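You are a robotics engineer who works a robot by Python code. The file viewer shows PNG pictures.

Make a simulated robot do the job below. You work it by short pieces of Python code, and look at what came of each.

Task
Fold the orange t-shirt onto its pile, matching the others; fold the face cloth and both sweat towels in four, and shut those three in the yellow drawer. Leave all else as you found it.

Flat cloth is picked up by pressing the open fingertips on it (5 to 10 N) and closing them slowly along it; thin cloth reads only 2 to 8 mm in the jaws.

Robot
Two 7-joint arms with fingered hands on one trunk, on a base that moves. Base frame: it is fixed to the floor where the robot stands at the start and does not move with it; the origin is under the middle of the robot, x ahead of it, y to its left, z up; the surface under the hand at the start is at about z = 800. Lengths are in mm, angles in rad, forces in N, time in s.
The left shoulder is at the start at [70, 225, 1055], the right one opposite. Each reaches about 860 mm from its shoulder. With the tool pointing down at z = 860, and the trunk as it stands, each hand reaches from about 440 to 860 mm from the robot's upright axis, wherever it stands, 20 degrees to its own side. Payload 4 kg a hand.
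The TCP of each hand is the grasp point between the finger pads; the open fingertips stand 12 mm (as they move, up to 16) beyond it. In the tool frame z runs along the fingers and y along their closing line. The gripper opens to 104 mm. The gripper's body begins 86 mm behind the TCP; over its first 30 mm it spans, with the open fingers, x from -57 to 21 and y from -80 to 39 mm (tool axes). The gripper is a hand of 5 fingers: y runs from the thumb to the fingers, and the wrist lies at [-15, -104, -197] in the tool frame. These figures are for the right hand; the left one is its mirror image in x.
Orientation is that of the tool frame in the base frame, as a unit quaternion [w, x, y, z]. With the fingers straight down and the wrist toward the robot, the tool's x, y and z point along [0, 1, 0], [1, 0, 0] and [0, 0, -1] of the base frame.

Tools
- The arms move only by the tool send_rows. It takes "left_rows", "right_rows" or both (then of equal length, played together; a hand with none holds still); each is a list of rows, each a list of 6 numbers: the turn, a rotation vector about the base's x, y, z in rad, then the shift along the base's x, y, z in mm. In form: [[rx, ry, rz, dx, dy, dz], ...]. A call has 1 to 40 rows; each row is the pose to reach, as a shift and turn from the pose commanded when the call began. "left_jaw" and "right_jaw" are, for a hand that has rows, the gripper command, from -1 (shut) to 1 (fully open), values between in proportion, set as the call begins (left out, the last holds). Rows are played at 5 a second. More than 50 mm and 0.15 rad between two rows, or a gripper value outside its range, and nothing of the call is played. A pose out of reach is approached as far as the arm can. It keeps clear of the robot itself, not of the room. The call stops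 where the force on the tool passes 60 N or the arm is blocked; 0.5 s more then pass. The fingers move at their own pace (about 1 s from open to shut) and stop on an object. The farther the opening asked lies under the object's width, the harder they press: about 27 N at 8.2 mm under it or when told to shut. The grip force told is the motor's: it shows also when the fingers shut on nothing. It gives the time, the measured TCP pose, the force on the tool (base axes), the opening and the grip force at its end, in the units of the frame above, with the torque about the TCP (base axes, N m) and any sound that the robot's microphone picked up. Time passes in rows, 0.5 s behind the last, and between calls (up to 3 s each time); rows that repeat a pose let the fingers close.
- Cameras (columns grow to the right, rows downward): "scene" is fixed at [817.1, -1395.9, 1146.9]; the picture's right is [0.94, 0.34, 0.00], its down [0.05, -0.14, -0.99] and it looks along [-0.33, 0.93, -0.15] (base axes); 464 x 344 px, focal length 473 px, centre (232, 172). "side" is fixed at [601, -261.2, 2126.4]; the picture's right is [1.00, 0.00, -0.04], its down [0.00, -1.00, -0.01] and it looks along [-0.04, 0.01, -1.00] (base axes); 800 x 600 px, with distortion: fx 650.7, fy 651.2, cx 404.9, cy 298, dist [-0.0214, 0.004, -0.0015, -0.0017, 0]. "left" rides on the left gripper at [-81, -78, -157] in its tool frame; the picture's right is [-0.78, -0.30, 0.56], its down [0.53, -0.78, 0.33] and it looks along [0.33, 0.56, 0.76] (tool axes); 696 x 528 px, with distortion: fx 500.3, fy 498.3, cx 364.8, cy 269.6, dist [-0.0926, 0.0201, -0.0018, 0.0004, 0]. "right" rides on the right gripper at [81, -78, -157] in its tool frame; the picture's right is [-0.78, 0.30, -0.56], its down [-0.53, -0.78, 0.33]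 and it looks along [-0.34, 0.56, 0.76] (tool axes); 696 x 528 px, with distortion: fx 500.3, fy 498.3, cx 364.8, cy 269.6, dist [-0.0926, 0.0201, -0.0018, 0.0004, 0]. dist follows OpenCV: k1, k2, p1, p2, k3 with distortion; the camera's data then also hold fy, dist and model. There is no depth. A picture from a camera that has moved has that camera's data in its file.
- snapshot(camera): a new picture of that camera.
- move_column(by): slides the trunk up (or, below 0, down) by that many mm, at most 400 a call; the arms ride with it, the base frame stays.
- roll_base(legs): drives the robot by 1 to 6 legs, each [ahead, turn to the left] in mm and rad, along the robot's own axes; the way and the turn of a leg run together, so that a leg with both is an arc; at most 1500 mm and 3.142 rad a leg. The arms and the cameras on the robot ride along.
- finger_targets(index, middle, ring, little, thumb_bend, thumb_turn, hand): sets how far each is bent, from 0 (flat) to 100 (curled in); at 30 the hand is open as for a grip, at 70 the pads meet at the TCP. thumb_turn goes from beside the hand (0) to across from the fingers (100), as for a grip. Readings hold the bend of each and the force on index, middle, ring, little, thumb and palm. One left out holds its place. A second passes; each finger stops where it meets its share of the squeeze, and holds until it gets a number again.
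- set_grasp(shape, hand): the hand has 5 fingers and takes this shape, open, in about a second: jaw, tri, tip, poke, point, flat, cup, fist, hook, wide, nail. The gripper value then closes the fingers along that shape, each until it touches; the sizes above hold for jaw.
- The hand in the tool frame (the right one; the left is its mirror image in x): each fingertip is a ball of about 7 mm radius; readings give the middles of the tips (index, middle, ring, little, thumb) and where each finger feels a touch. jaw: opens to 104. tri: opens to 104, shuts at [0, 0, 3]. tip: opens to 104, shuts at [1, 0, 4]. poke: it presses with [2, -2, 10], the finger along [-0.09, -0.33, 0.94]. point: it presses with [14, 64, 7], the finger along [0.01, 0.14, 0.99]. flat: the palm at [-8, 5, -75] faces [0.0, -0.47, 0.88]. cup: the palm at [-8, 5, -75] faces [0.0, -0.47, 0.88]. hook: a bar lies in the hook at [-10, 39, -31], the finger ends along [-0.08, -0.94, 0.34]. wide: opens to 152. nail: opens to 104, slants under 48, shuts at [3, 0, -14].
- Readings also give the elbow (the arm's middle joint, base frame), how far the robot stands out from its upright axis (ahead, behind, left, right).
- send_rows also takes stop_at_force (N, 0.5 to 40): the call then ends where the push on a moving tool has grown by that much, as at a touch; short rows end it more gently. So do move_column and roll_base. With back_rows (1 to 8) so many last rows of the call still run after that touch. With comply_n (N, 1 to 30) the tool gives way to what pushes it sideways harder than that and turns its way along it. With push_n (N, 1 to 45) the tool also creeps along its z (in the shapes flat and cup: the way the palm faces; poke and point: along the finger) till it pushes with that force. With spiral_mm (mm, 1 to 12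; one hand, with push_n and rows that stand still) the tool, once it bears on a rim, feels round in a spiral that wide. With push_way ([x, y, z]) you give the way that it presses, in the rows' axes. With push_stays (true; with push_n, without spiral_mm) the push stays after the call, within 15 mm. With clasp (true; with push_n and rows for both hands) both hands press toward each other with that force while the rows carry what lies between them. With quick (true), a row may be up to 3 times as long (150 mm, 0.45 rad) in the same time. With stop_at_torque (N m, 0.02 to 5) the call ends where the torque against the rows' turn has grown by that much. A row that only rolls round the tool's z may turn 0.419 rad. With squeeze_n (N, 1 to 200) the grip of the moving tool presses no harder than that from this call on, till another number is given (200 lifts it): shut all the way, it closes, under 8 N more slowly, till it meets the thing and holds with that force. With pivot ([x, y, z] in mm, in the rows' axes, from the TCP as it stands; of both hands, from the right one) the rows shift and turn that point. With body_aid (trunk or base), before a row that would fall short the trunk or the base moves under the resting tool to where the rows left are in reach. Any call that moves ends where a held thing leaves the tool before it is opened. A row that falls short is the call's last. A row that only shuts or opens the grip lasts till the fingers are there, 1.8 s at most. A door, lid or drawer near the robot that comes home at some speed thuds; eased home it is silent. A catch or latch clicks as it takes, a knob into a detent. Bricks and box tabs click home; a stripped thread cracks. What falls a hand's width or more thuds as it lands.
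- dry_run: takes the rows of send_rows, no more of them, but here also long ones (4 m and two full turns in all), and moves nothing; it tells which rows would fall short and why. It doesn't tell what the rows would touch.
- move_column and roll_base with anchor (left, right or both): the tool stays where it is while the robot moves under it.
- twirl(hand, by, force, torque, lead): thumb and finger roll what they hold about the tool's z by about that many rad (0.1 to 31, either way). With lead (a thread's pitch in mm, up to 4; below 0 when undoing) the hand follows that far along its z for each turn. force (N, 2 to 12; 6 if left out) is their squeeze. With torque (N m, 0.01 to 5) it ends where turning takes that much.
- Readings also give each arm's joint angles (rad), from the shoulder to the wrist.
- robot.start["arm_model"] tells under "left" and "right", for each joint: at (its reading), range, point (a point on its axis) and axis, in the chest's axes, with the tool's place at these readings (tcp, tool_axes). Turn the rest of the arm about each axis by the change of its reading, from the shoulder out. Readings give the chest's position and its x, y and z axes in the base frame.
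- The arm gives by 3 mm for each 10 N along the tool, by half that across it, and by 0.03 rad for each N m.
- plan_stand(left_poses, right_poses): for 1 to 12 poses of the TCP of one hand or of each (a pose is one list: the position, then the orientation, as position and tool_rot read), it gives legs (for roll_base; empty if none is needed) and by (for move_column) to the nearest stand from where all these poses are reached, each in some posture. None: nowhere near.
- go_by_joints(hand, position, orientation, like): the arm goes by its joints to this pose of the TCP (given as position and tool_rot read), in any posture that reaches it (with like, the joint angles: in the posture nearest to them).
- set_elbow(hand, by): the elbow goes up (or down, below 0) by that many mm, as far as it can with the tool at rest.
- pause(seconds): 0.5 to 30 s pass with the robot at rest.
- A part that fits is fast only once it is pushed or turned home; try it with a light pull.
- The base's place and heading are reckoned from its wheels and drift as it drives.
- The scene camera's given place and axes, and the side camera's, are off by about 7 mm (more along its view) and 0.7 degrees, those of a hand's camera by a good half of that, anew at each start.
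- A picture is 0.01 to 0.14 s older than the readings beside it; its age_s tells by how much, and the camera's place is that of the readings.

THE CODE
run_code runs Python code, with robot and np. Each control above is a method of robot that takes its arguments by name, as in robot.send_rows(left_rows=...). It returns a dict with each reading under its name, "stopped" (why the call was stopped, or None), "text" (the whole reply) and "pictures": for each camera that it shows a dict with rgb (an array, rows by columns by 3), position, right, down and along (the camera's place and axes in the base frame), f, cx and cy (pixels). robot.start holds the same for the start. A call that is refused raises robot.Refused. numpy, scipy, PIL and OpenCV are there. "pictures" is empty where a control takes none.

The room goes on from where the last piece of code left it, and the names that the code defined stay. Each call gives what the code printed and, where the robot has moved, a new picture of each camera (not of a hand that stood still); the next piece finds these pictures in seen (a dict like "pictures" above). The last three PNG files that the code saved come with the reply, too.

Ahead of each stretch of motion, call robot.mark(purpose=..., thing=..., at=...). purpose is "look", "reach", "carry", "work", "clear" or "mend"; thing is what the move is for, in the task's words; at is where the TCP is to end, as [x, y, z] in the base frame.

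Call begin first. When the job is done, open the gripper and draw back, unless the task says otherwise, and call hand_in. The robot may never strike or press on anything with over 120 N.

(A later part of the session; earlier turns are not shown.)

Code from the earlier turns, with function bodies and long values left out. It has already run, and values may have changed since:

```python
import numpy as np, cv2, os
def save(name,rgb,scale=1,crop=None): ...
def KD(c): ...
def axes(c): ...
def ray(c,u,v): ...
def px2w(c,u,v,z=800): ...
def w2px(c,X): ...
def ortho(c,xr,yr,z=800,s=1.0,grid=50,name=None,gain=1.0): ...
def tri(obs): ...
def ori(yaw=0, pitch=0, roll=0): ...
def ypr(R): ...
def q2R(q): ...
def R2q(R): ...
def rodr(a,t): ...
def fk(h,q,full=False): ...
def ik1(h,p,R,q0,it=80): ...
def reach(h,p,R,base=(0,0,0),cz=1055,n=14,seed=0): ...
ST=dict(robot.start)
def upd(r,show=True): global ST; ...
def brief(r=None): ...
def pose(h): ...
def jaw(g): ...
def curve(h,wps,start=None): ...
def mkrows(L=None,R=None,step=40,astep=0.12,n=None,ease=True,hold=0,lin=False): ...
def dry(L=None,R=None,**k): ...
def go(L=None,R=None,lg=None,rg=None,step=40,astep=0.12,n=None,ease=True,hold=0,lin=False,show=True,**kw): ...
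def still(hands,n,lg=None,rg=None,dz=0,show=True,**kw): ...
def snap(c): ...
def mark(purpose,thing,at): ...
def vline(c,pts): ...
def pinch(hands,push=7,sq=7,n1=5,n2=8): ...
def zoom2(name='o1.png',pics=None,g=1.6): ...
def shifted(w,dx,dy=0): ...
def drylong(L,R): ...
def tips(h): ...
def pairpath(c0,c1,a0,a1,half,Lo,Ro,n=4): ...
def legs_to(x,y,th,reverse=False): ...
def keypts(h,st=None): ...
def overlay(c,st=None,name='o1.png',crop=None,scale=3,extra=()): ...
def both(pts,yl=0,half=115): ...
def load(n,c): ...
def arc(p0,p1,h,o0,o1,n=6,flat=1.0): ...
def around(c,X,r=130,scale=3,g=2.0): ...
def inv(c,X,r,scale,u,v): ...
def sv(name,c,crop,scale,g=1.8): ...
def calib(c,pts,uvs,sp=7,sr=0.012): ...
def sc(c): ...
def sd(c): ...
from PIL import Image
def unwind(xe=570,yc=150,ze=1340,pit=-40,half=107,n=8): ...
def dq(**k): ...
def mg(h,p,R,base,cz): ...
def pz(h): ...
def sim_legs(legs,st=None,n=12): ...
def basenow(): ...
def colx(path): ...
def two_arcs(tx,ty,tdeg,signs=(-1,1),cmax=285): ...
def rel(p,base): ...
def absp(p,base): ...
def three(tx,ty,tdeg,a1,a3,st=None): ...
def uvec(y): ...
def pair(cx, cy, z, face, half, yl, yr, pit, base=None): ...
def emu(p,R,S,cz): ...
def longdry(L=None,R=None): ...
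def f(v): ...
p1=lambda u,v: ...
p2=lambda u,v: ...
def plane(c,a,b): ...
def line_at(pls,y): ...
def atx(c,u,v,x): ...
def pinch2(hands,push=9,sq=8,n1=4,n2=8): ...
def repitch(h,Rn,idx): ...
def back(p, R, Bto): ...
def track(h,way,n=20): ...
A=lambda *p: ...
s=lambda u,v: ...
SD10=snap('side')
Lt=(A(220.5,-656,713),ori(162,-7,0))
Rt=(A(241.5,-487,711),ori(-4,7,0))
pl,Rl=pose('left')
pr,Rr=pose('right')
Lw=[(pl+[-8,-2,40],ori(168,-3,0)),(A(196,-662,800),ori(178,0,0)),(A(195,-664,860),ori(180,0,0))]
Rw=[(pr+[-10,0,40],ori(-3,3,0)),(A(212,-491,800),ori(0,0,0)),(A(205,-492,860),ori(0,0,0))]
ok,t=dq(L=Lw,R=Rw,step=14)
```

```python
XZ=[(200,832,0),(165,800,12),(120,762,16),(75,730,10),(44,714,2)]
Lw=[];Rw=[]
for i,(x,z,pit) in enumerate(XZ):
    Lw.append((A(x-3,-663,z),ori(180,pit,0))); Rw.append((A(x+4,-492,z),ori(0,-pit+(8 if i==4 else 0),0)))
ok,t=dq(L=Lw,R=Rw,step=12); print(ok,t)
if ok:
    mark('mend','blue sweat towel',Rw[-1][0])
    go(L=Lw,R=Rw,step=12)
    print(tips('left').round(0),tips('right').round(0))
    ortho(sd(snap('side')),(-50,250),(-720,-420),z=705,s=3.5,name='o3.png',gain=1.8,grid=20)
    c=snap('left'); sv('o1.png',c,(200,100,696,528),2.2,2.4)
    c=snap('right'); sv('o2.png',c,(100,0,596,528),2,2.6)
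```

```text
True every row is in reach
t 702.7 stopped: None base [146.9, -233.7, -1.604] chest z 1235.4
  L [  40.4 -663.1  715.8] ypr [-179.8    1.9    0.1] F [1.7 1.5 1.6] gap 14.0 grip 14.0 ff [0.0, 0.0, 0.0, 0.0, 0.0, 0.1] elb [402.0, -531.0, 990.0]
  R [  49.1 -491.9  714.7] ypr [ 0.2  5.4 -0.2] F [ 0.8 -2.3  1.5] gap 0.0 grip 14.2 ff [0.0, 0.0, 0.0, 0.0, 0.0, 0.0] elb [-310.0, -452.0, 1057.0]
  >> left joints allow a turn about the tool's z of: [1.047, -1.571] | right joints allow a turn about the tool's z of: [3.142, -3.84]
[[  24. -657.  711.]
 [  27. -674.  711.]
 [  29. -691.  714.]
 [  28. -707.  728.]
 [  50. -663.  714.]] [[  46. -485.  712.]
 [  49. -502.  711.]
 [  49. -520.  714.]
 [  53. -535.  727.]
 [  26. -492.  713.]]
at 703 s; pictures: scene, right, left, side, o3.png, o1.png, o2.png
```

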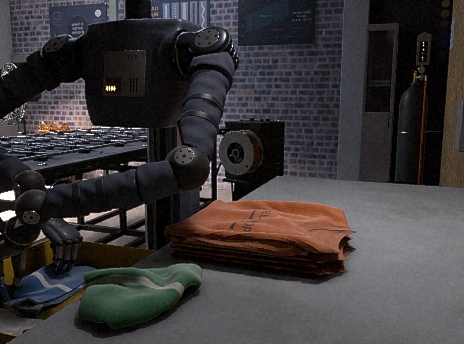

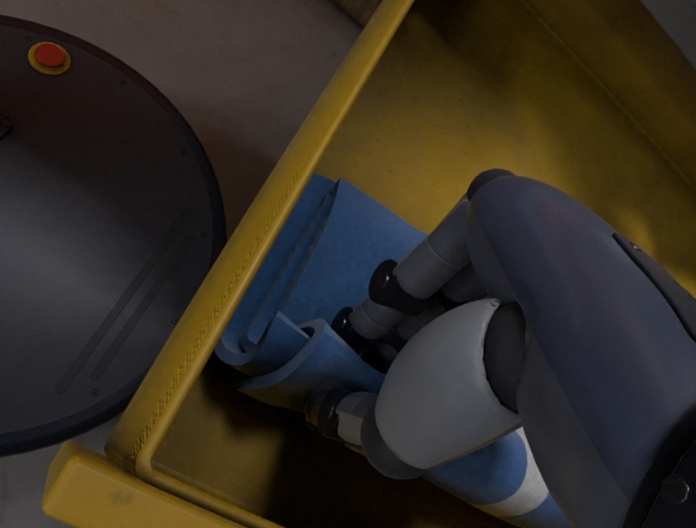

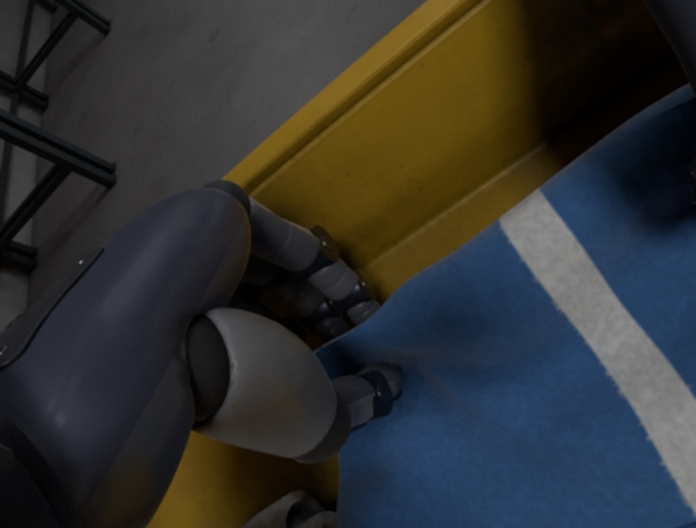

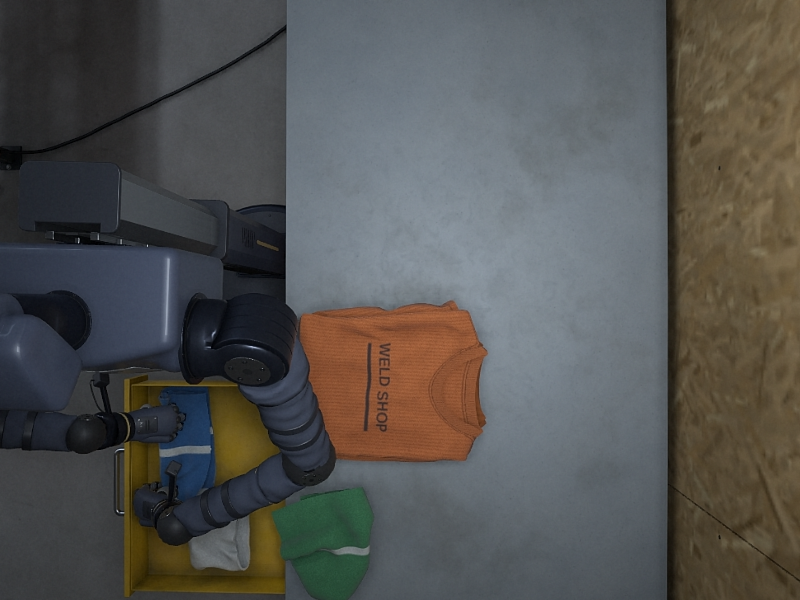

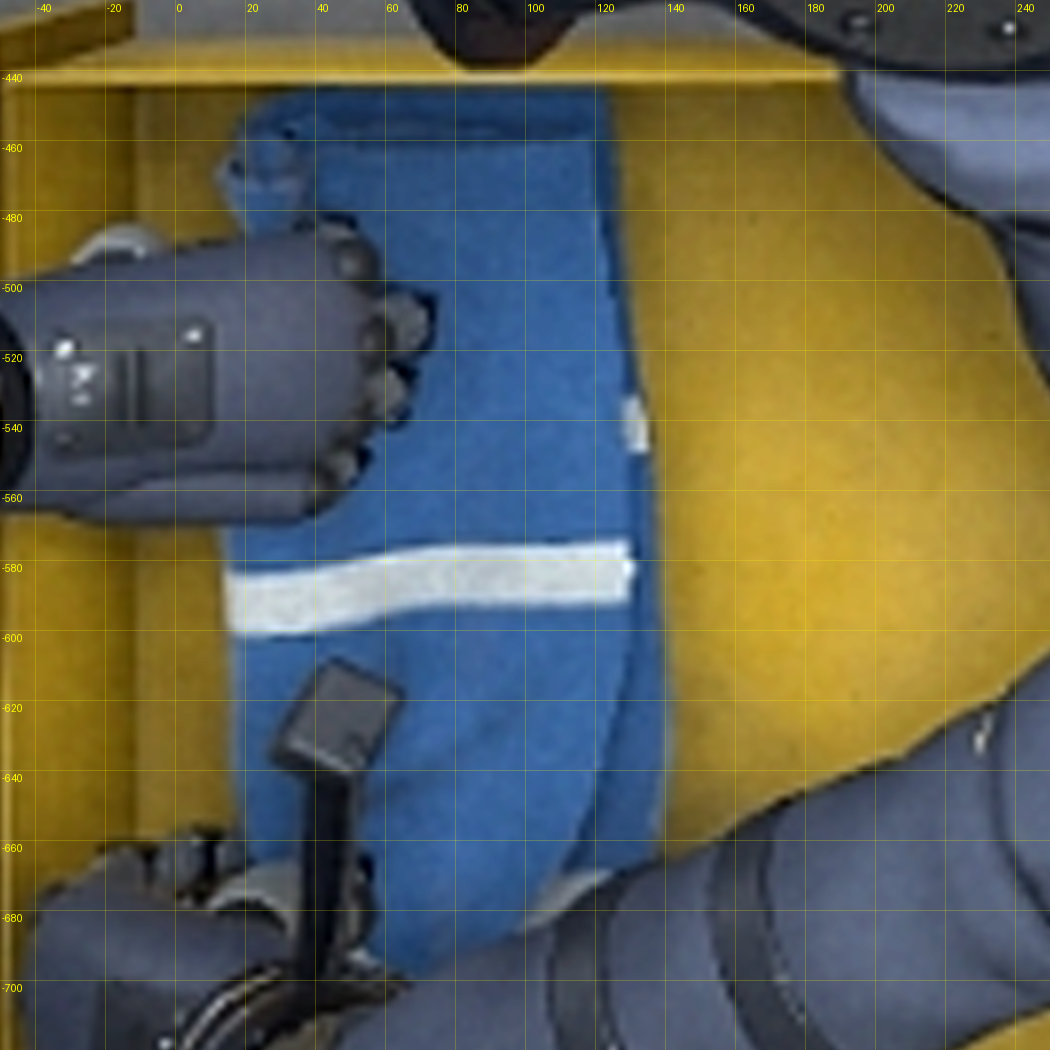

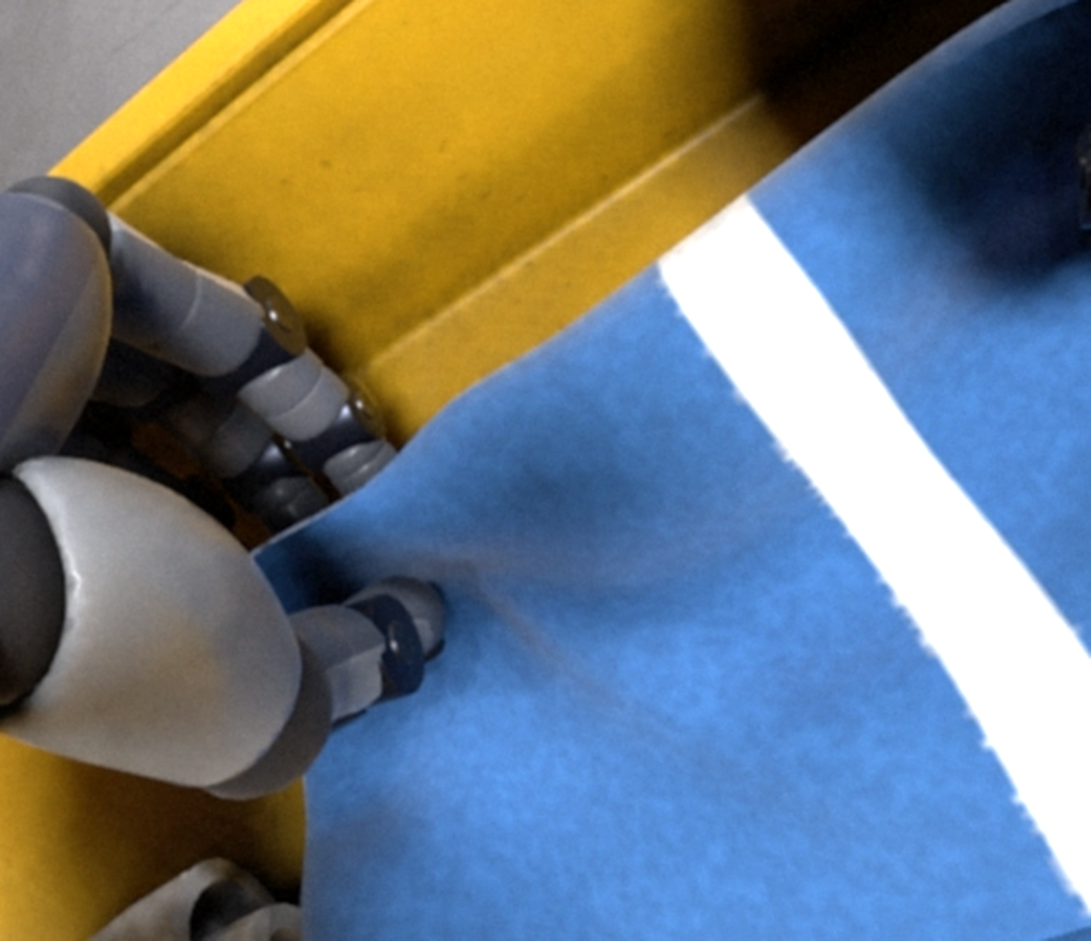

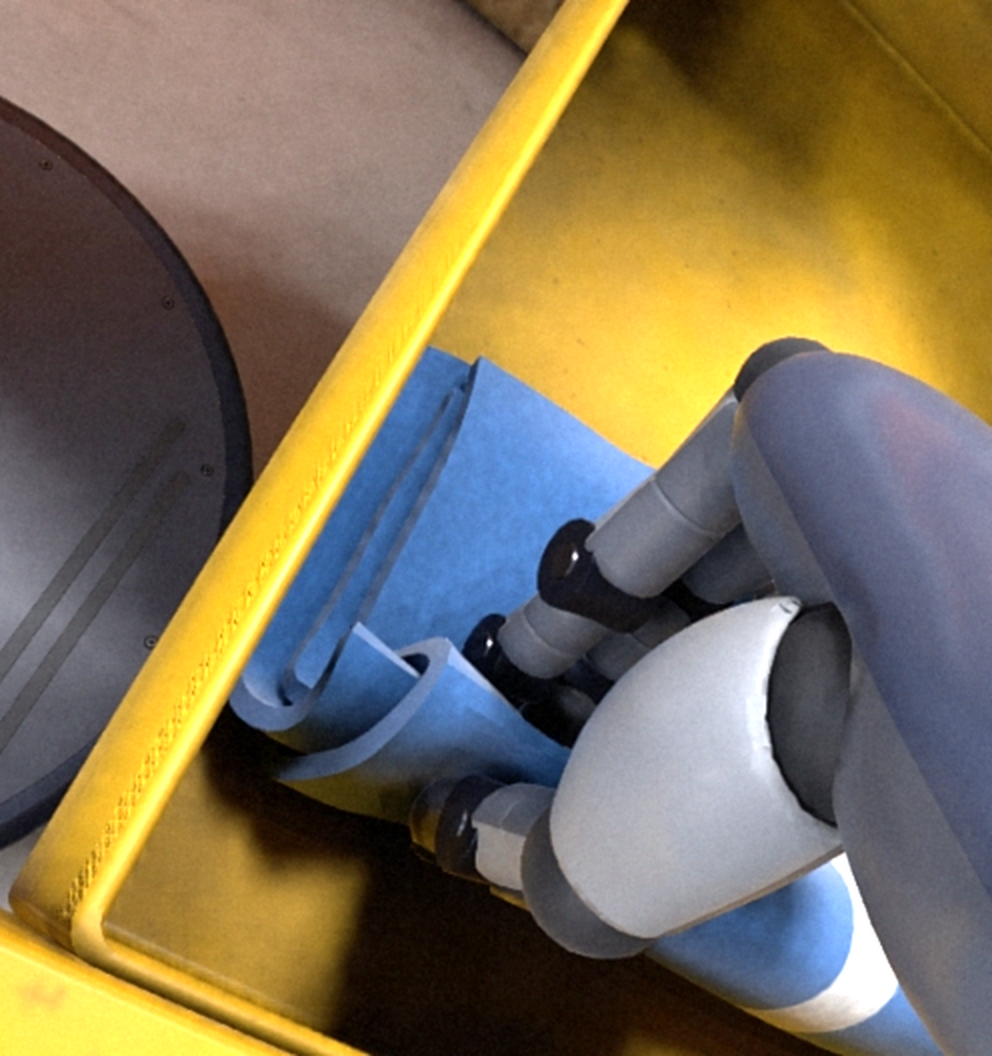

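```python
pl,Rl=pose('left'); pr,Rr=pose('right')
mark('clear','blue sweat towel',pr+[10,0,110])
go(L=[(pl+[3,0,2],Rl),(pl+[6,0,12],Rl)],R=[(pr+[1,0,2],Rr),(pr+[3,0,12],Rr)],n=4,lg=36,rg=34,ease=False)
pl,Rl=pose('left'); pr,Rr=pose('right')
Lw=[(pl+[4,0,60],Rl),(A(150,-730,880),ori(180,0,0)),(A(370,-830,925),ori(175,0,0))]
Rw=[(pr+[3,0,60],Rr),(A(120,-540,870),ori(0,3,0)),(A(270,-640,925),ori(3,3,0))]
ok,t=dq(L=Lw,R=Rw,step=30); print(ok,t)
if ok:
    mark('reach','green sweat towel',(450,-660,817))
    go(L=Lw,R=Rw,step=30)
    SD16=snap('side'); ortho(sd(SD16),(-50,350),(-880,-420),z=705,s=2.4,name='o1.png',gain=1.8,grid=20)
    SC16=snap('scene'); sv('o3.png',SC16,(0,220,220,344),5,1.8)
    L16=snap('left'); R16=snap('right'); sv('o2.png',L16,(200,0,696,528),2,2.4)
```

```text
t 703.9 stopped: None base [146.9, -233.7, -1.604] chest z 1235.0
  L [  47.1 -663.7  726.1] ypr [-179.7    1.8    0.2] F [ 0.4  1.6 -1.5] gap 35.8 grip 0.0 ff [0.0, 0.1, 0.1, 0.0, 0.1, 0.0] elb [413.0, -535.0, 995.0]
  R [  51.4 -491.8  725.8] ypr [ 0.2  5.5 -0.2] F [-0.6  0.2 -1.9] gap 35.0 grip 0.1 ff [0.1, 0.0, 0.0, 0.0, 0.1, 0.0] elb [-312.0, -452.0, 1059.0]
  >> left joints allow a turn about the tool's z of: [1.222, -1.571] | right joints allow a turn about the tool's z of: [2.967, -3.84]
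True every row is in reach
t 708.2 stopped: None base [146.9, -233.7, -1.604] chest z 1235.5
  L [ 370.1 -829.9  925.4] ypr [175.1  -0.2  -0.1] F [0.5 1.1 0.1] gap 35.2 grip 0.1 ff [0.0, 0.0, 0.1, 0.0, 0.0, 0.0] elb [558.0, -555.0, 1114.0]
  R [ 270.4 -640.2  924.6] ypr [ 2.6  3.5 -0. ] F [-1.7 -2.1 -0.8] gap 34.5 grip 0.1 ff [0.0, 0.0, 0.0, 0.1, 0.0, 0.1] elb [-127.0, -603.0, 1119.0]
  >> left joints allow a turn about the tool's z of: [1.571, -4.014] | right joints allow a turn about the tool's z of: [2.443, -1.745]
at 708 s; pictures: scene, right, left, side, o1.png, o3.png, o2.png
```

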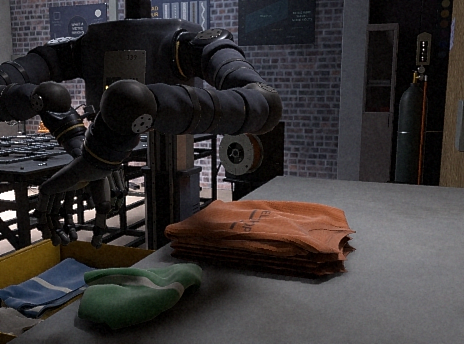

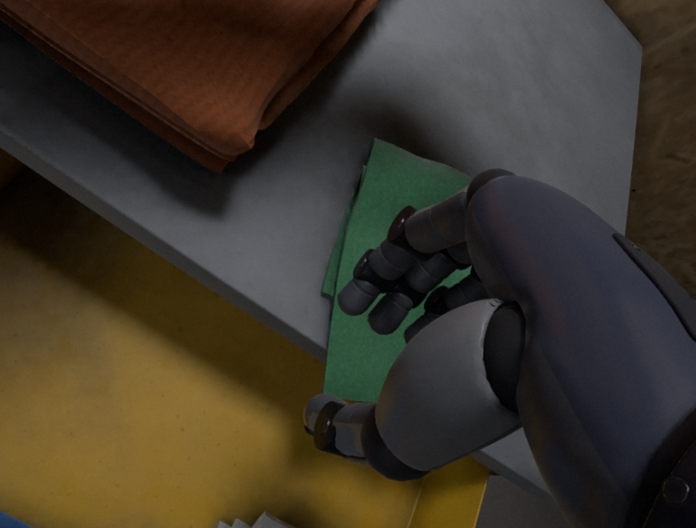

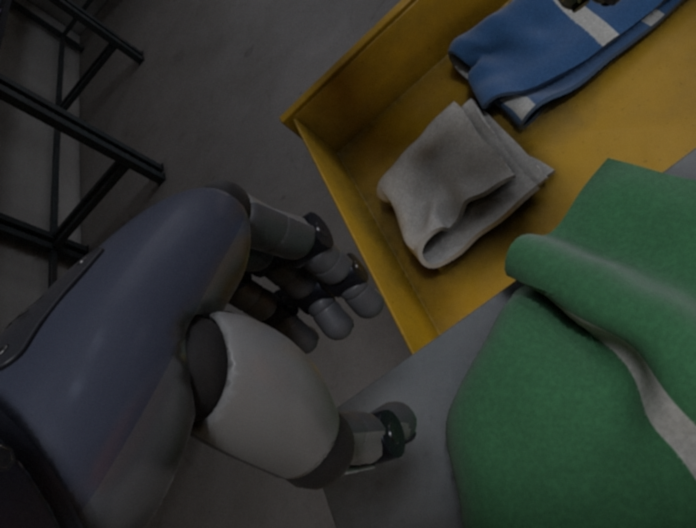

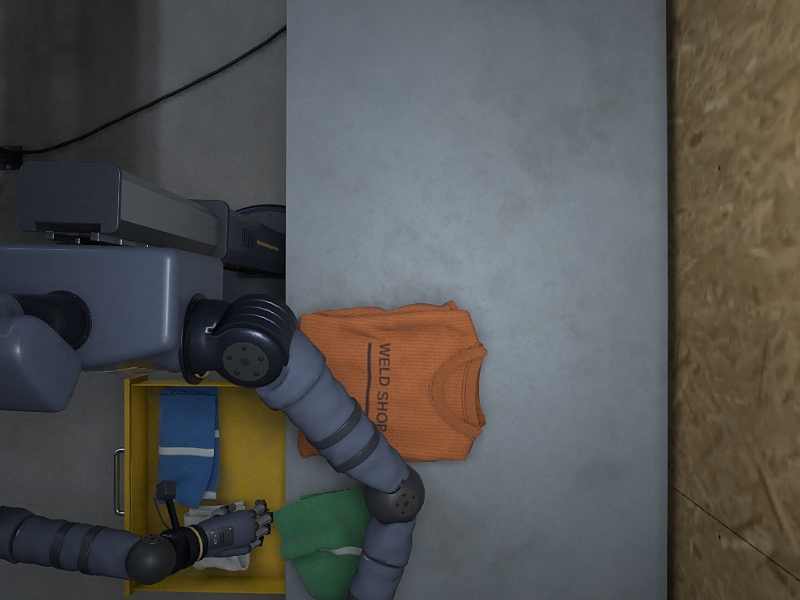

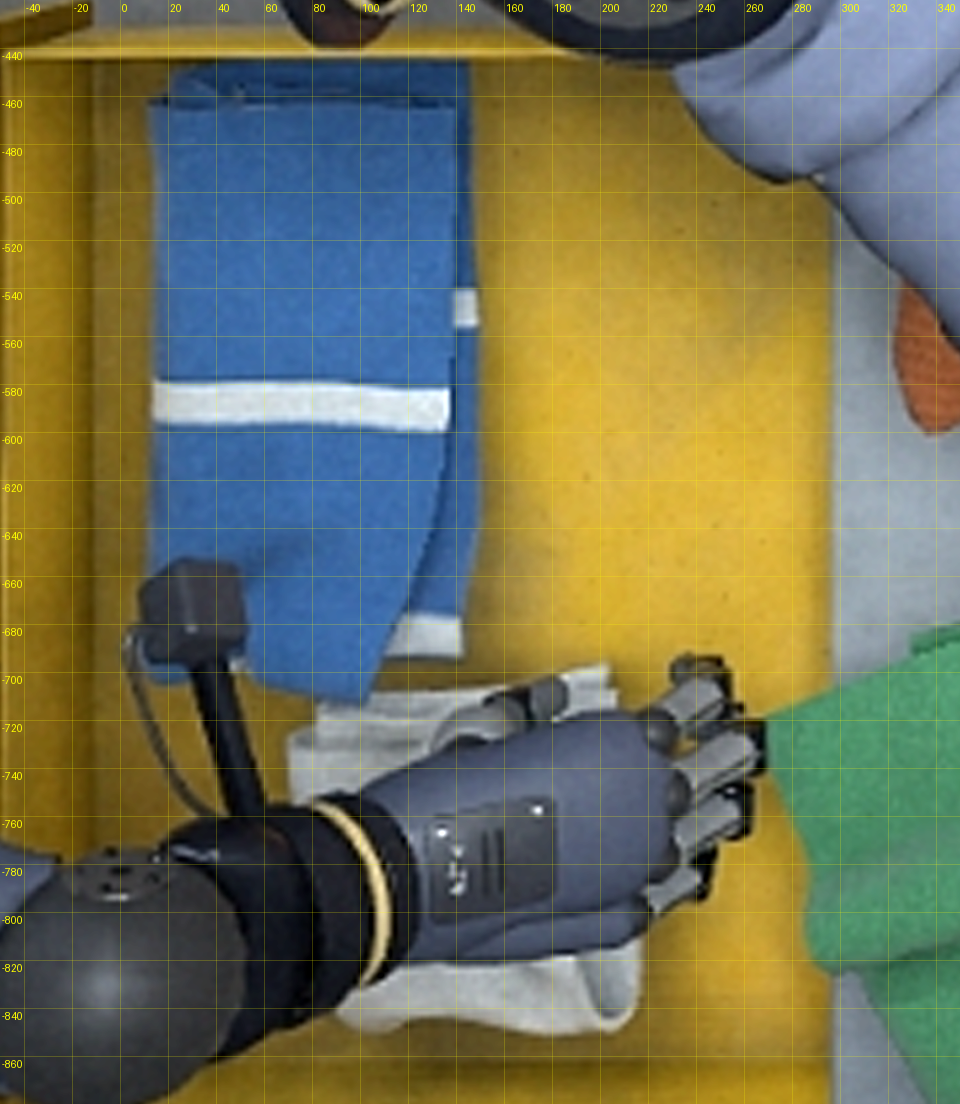

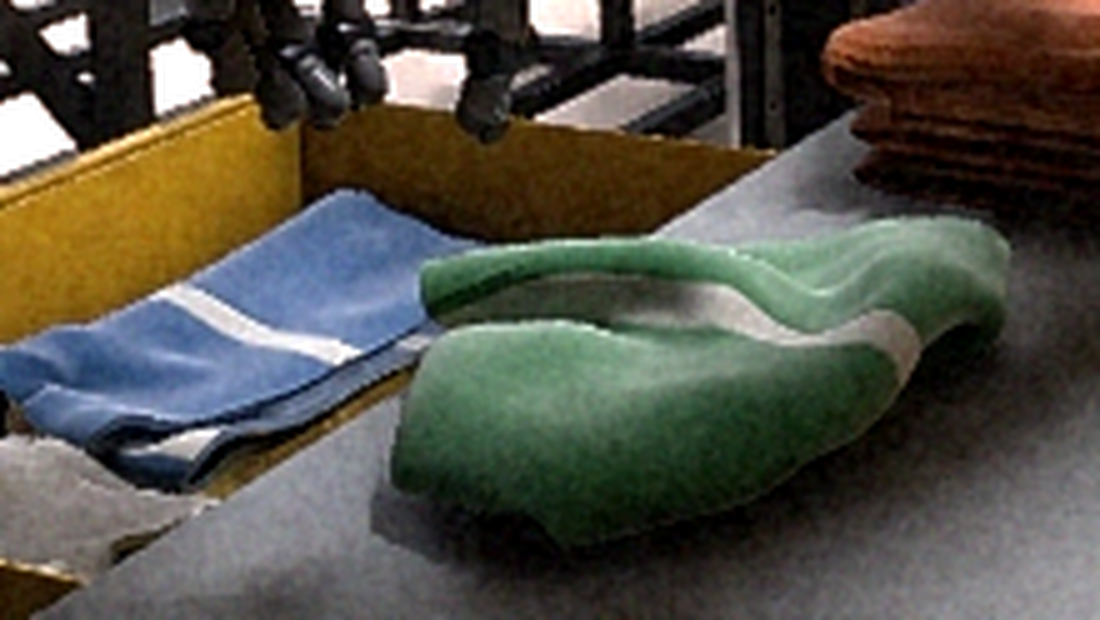

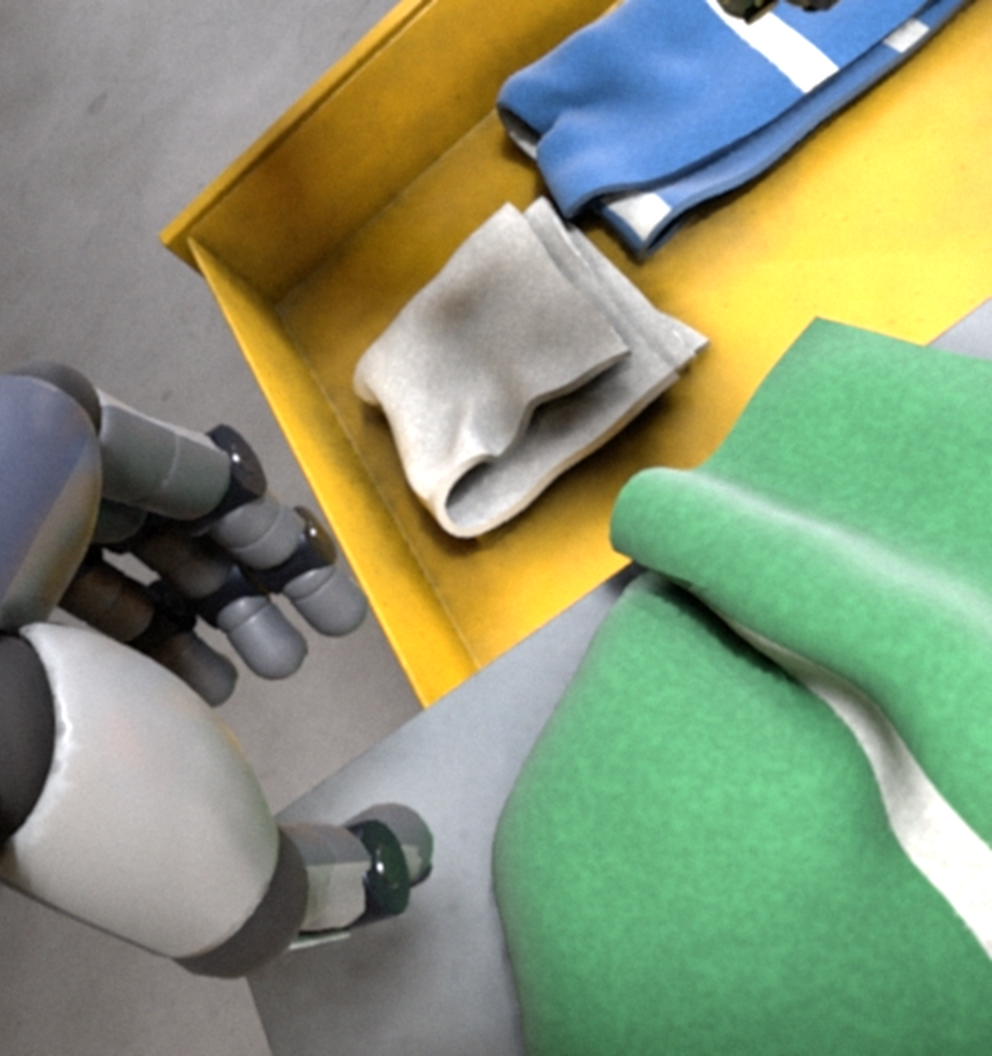

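```python
ortho(sd(SD10),(280,560),(-900,-580),z=815,s=3.4,name='o1.png',gain=1.8,grid=20)
ortho(R16,(280,560),(-900,-580),z=815,s=3.4,name='o2.png',gain=2.4,grid=20)
ortho(L16,(280,560),(-920,-600),z=815,s=3.4,name='o3.png',gain=2.4,grid=20)
s=lambda u,v:(sc(SC16),u/5-.5,220+v/5-.5)
for uv in [(565,548),(545,515),(700,520),(800,465),(870,420),(1005,330),(395,488)]:
    print(uv,[px2w(*s(*uv),z).round(0).tolist() for z in (803,812)])
for hd in (-92,-80,-70,-60):
    S=(basenow()[0],basenow()[1],hd); E=lambda p,R: emu(np.array(p,float),R,S,1235)
    Lw=[((430,-830,900),ori(160,-3,0)),((430,-830,817),ori(150,-7,0)),((400,-835,970),ori(180,0,0)),((290,-665,950),ori(180,0,0)),((285,-665,825),ori(180,0,0)),((175,-665,712),ori(180,0,0))]
    Rw=[((450,-660,900),ori(10,0,0)),((460,-660,817),ori(15,7,0)),((410,-650,970),ori(0,0,0)),((290,-485,950),ori(0,0,0)),((285,-485,825),ori(0,0,0)),((185,-485,712),ori(0,0,0))]
    print(hd,longdry(L=[E(*w) for w in Lw],R=[E(*w) for w in Rw]))
```

```text
(565, 548) [[437.0, -860.0, 803.0], [447.0, -874.0, 812.0]]
(545, 515) [[419.0, -844.0, 803.0], [430.0, -859.0, 812.0]]
(700, 520) [[465.0, -831.0, 803.0], [474.0, -846.0, 812.0]]
(800, 465) [[475.0, -790.0, 803.0], [484.0, -806.0, 812.0]]
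(870, 420) [[481.0, -753.0, 803.0], [490.0, -771.0, 812.0]]
(1005, 330) [[492.0, -672.0, 803.0], [501.0, -691.0, 812.0]]
(395, 488) [[366.0, -846.0, 803.0], [378.0, -860.0, 812.0]]
-92 left hand would fall short: row 2 (row 2: joint 4 at its end (1 is at the shoulder); short by 28.0 mm and 0.07 rad; the last pose is in reach with the trunk moved by 50.0 mm; with body_aid the robot looks for a place from which the rows are in reach) | right hand would fall short: row 1, 2, 3 (row 1: the arm would meet the robot's body; short by 19.0 mm and 0.017 rad; another posture of the arm reaches the last pose; with body_aid the robot looks for a place from which the rows are in reach)
-80 left hand would fall short: row 1, 2, 3 (row 1: the arm is stretched; short by 11.0 mm and 0.052 rad; the last pose is in reach with the trunk moved by 50.0 mm; with body_aid the robot looks for a place from which the rows are in reach)
-70 left hand would fall short: row 1, 2, 3 (row 1: the arm is stretched; short by 67.0 mm and 0.209 rad; another posture of the arm reaches the last pose; with body_aid the robot looks for a place from which the rows are in reach)
-60 left hand would fall short: row 1, 2, 3, 4 (row 1: the arm is stretched; short by 132.0 mm and 0.349 rad; another posture of the arm reaches the last pose; with body_aid the robot looks for a place from which the rows are in reach) | right hand would fall short: row 4 (row 4: joint 4 at its end (1 is at the shoulder); short by 4.0 mm and 0.0 rad; another posture of the arm reaches the last pose; with body_aid the robot looks for a place from which the rows are in reach)
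at 708 s; pictures: scene, side, o1.png, o2.png, o3.png
```

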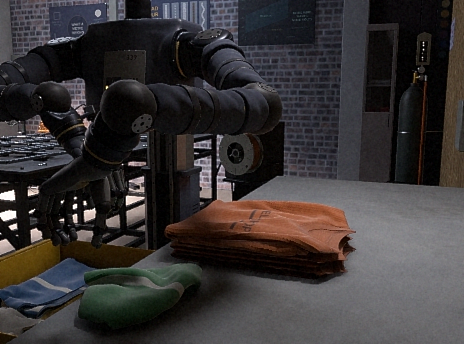

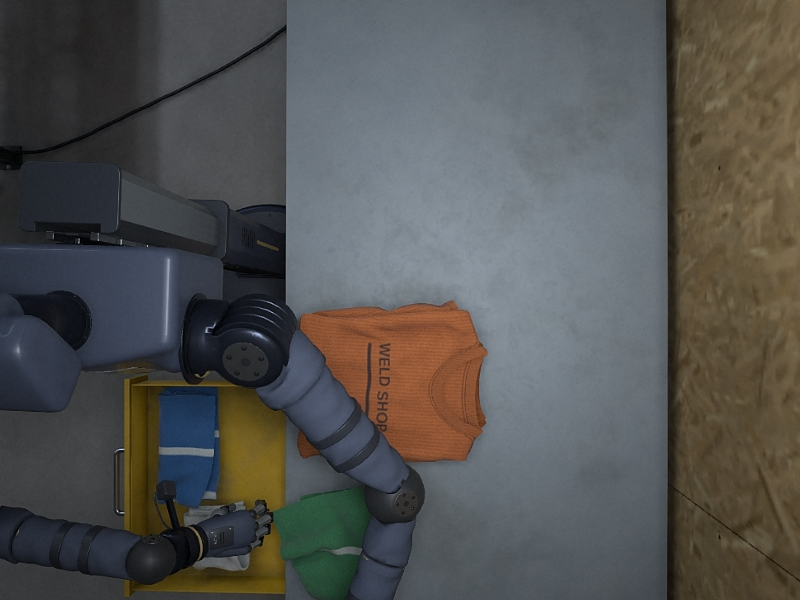

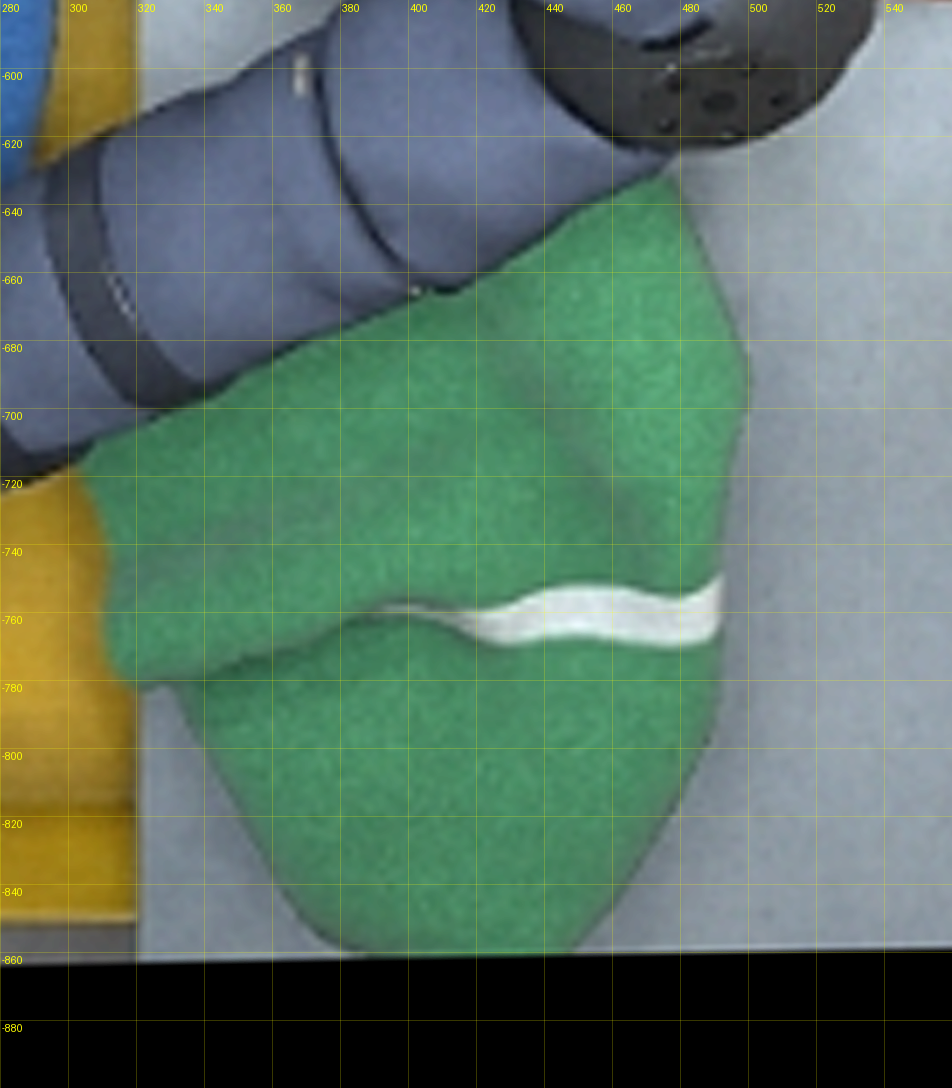

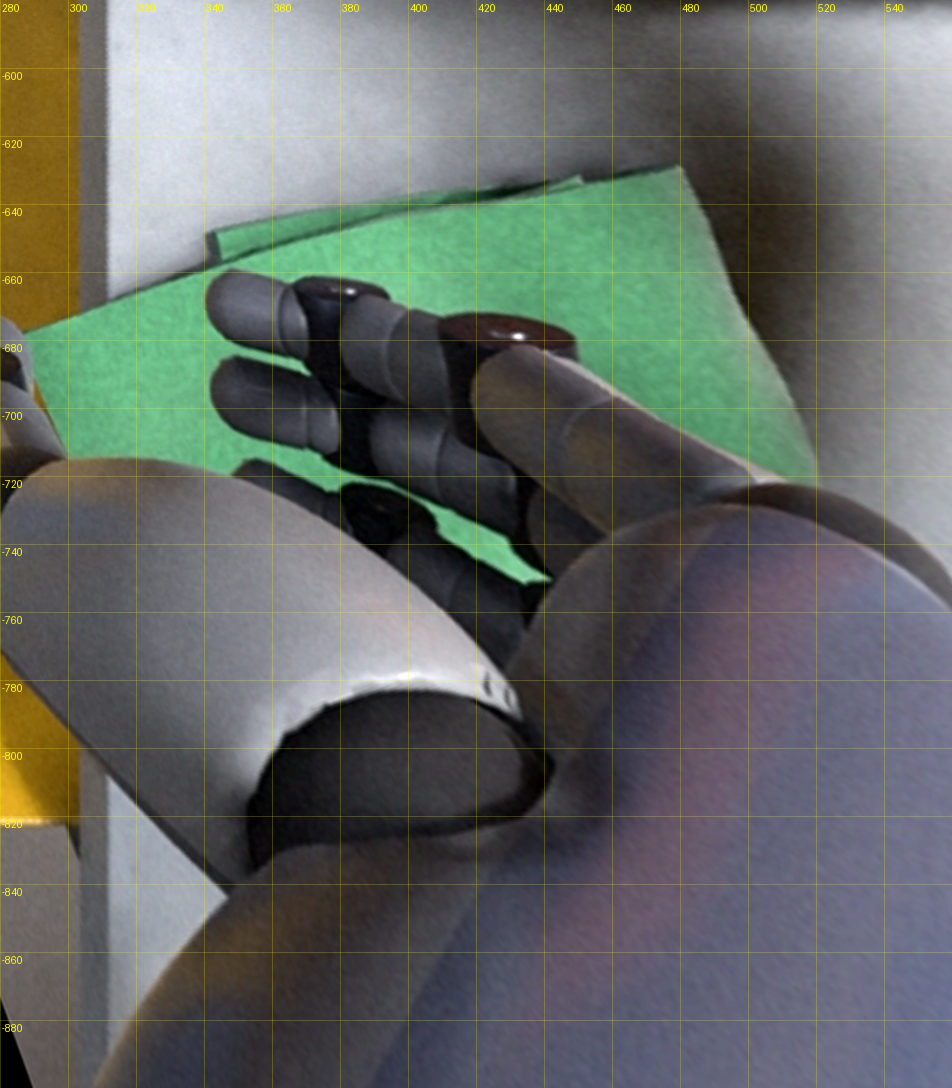

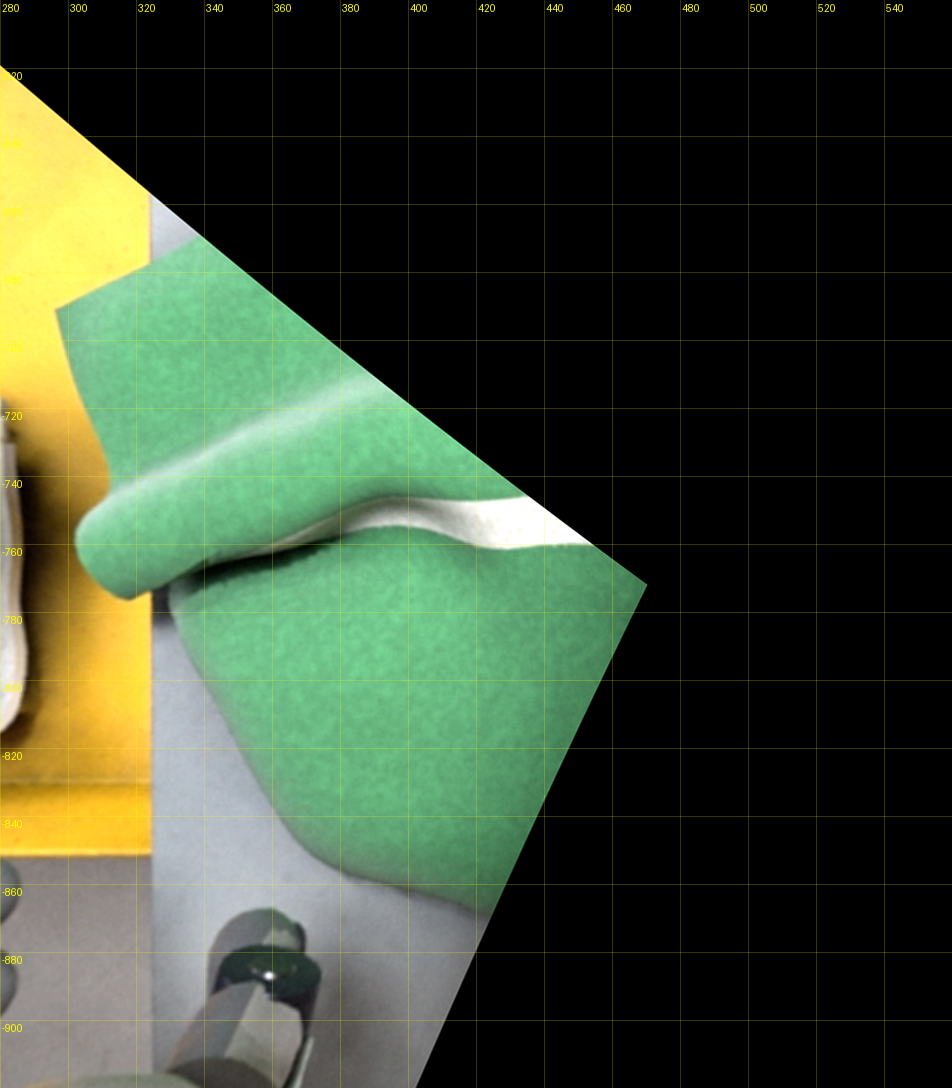

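```python
b=basenow()
for (dx,hd,cz) in [(0,-84,1180),(0,-80,1170),(0,-86,1160),(30,-82,1200),(50,-80,1215),(60,-78,1235)]:
    S=(b[0]+dx*np.cos(np.radians((hd-92)/2)),b[1]+dx*np.sin(np.radians((hd-92)/2)),hd); E=lambda p,R: emu(np.array(p,float),R,S,cz)
    Lw=[((440,-825,880),ori(160,-3,0)),((444,-826,817),ori(155,-7,0)),((420,-830,900),ori(172,0,0)),((380,-825,970),ori(180,0,0)),((275,-780,945),ori(180,0,0)),((270,-665,880),ori(180,0,0)),((280,-665,830),ori(180,0,0)),((175,-665,712),ori(180,0,0))]
    Rw=[((450,-660,880),ori(10,0,0)),((466,-664,817),ori(18,7,0)),((430,-650,900),ori(5,0,0)),((390,-645,970),ori(0,0,0)),((285,-600,945),ori(0,0,0)),((280,-485,880),ori(0,0,0)),((285,-485,830),ori(0,0,0)),((185,-485,712),ori(0,0,0))]
    print(dx,hd,cz,longdry(L=[E(*w) for w in Lw],R=[E(*w) for w in Rw])[:330])
```

```text
0 -84 1180 left hand would fall short: row 2 (row 2: the arm is stretched; short by 37.0 mm and 0.07 rad; the last pose is in reach with the trunk moved by 100.0 mm; with body_aid the robot looks for a place from which the rows are in reach) | right hand would fall short: row 2 (row 2: the arm would meet the robot's body; short by 16.0 mm 
0 -80 1170 left hand would fall short: row 2, 3 (row 2: the arm is stretched; short by 64.0 mm and 0.105 rad; the last pose is in reach with the trunk moved by 150.0 mm; with body_aid the robot looks for a place from which the rows are in reach)
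0 -86 1160 left hand would fall short: row 2 (row 2: the arm is stretched; short by 15.0 mm and 0.017 rad; the last pose is in reach with the trunk moved by 150.0 mm; with body_aid the robot looks for a place from which the rows are in reach) | right hand would fall short: row 2 (row 2: the arm would meet the robot's body; short by 26.0 mm
30 -82 1200 left hand would fall short: row 2 (row 2: joint 4 at its end (1 is at the shoulder); short by 8.0 mm and 0.017 rad; the last pose is in reach with the trunk moved by 100.0 mm; with body_aid the robot looks for a place from which the rows are in reach)
50 -80 1215 every row is in reach
60 -78 1235 left hand would fall short: row 2 (row 2: the arm is stretched; short by 5.0 mm and 0.0 rad; another posture of the arm reaches the last pose; with body_aid the robot looks for a place from which the rows are in reach)
at 708 s; pictures: scene, side
```

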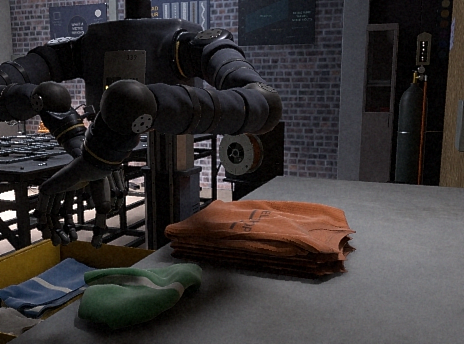

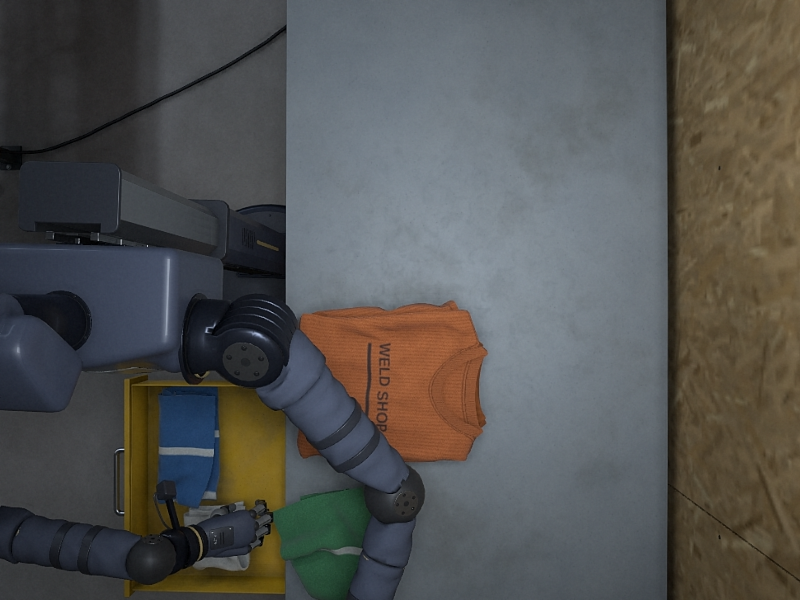

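```python
c=snap('side')
sv('a.png',c,None,1.5,1.0) if False else None
```

```text
at 708 s; pictures: none, as the robot has not moved
```

```python
c=snap('side')
ortho(c,(-100,650),(-900,-380),z=800,s=1.6,name='a.png',gain=1.4)
cl=snap('left'); cr=snap('right')
Image.fromarray(np.clip(cl['rgb']*1.3,0,255).astype(np.uint8)).save('b.png')
Image.fromarray(np.clip(cr['rgb']*1.3,0,255).astype(np.uint8)).save('c.png')
print(pose('left')[0],pose('right')[0],basenow(),ST['chest position'])
```

```text
[ 370.1 -829.9  925.4] [ 270.4 -640.2  924.6] (146.9, -233.7, -1.604) [148.5, -234.2, 1235.5]
at 708 s; pictures: a.png, b.png, c.png
```

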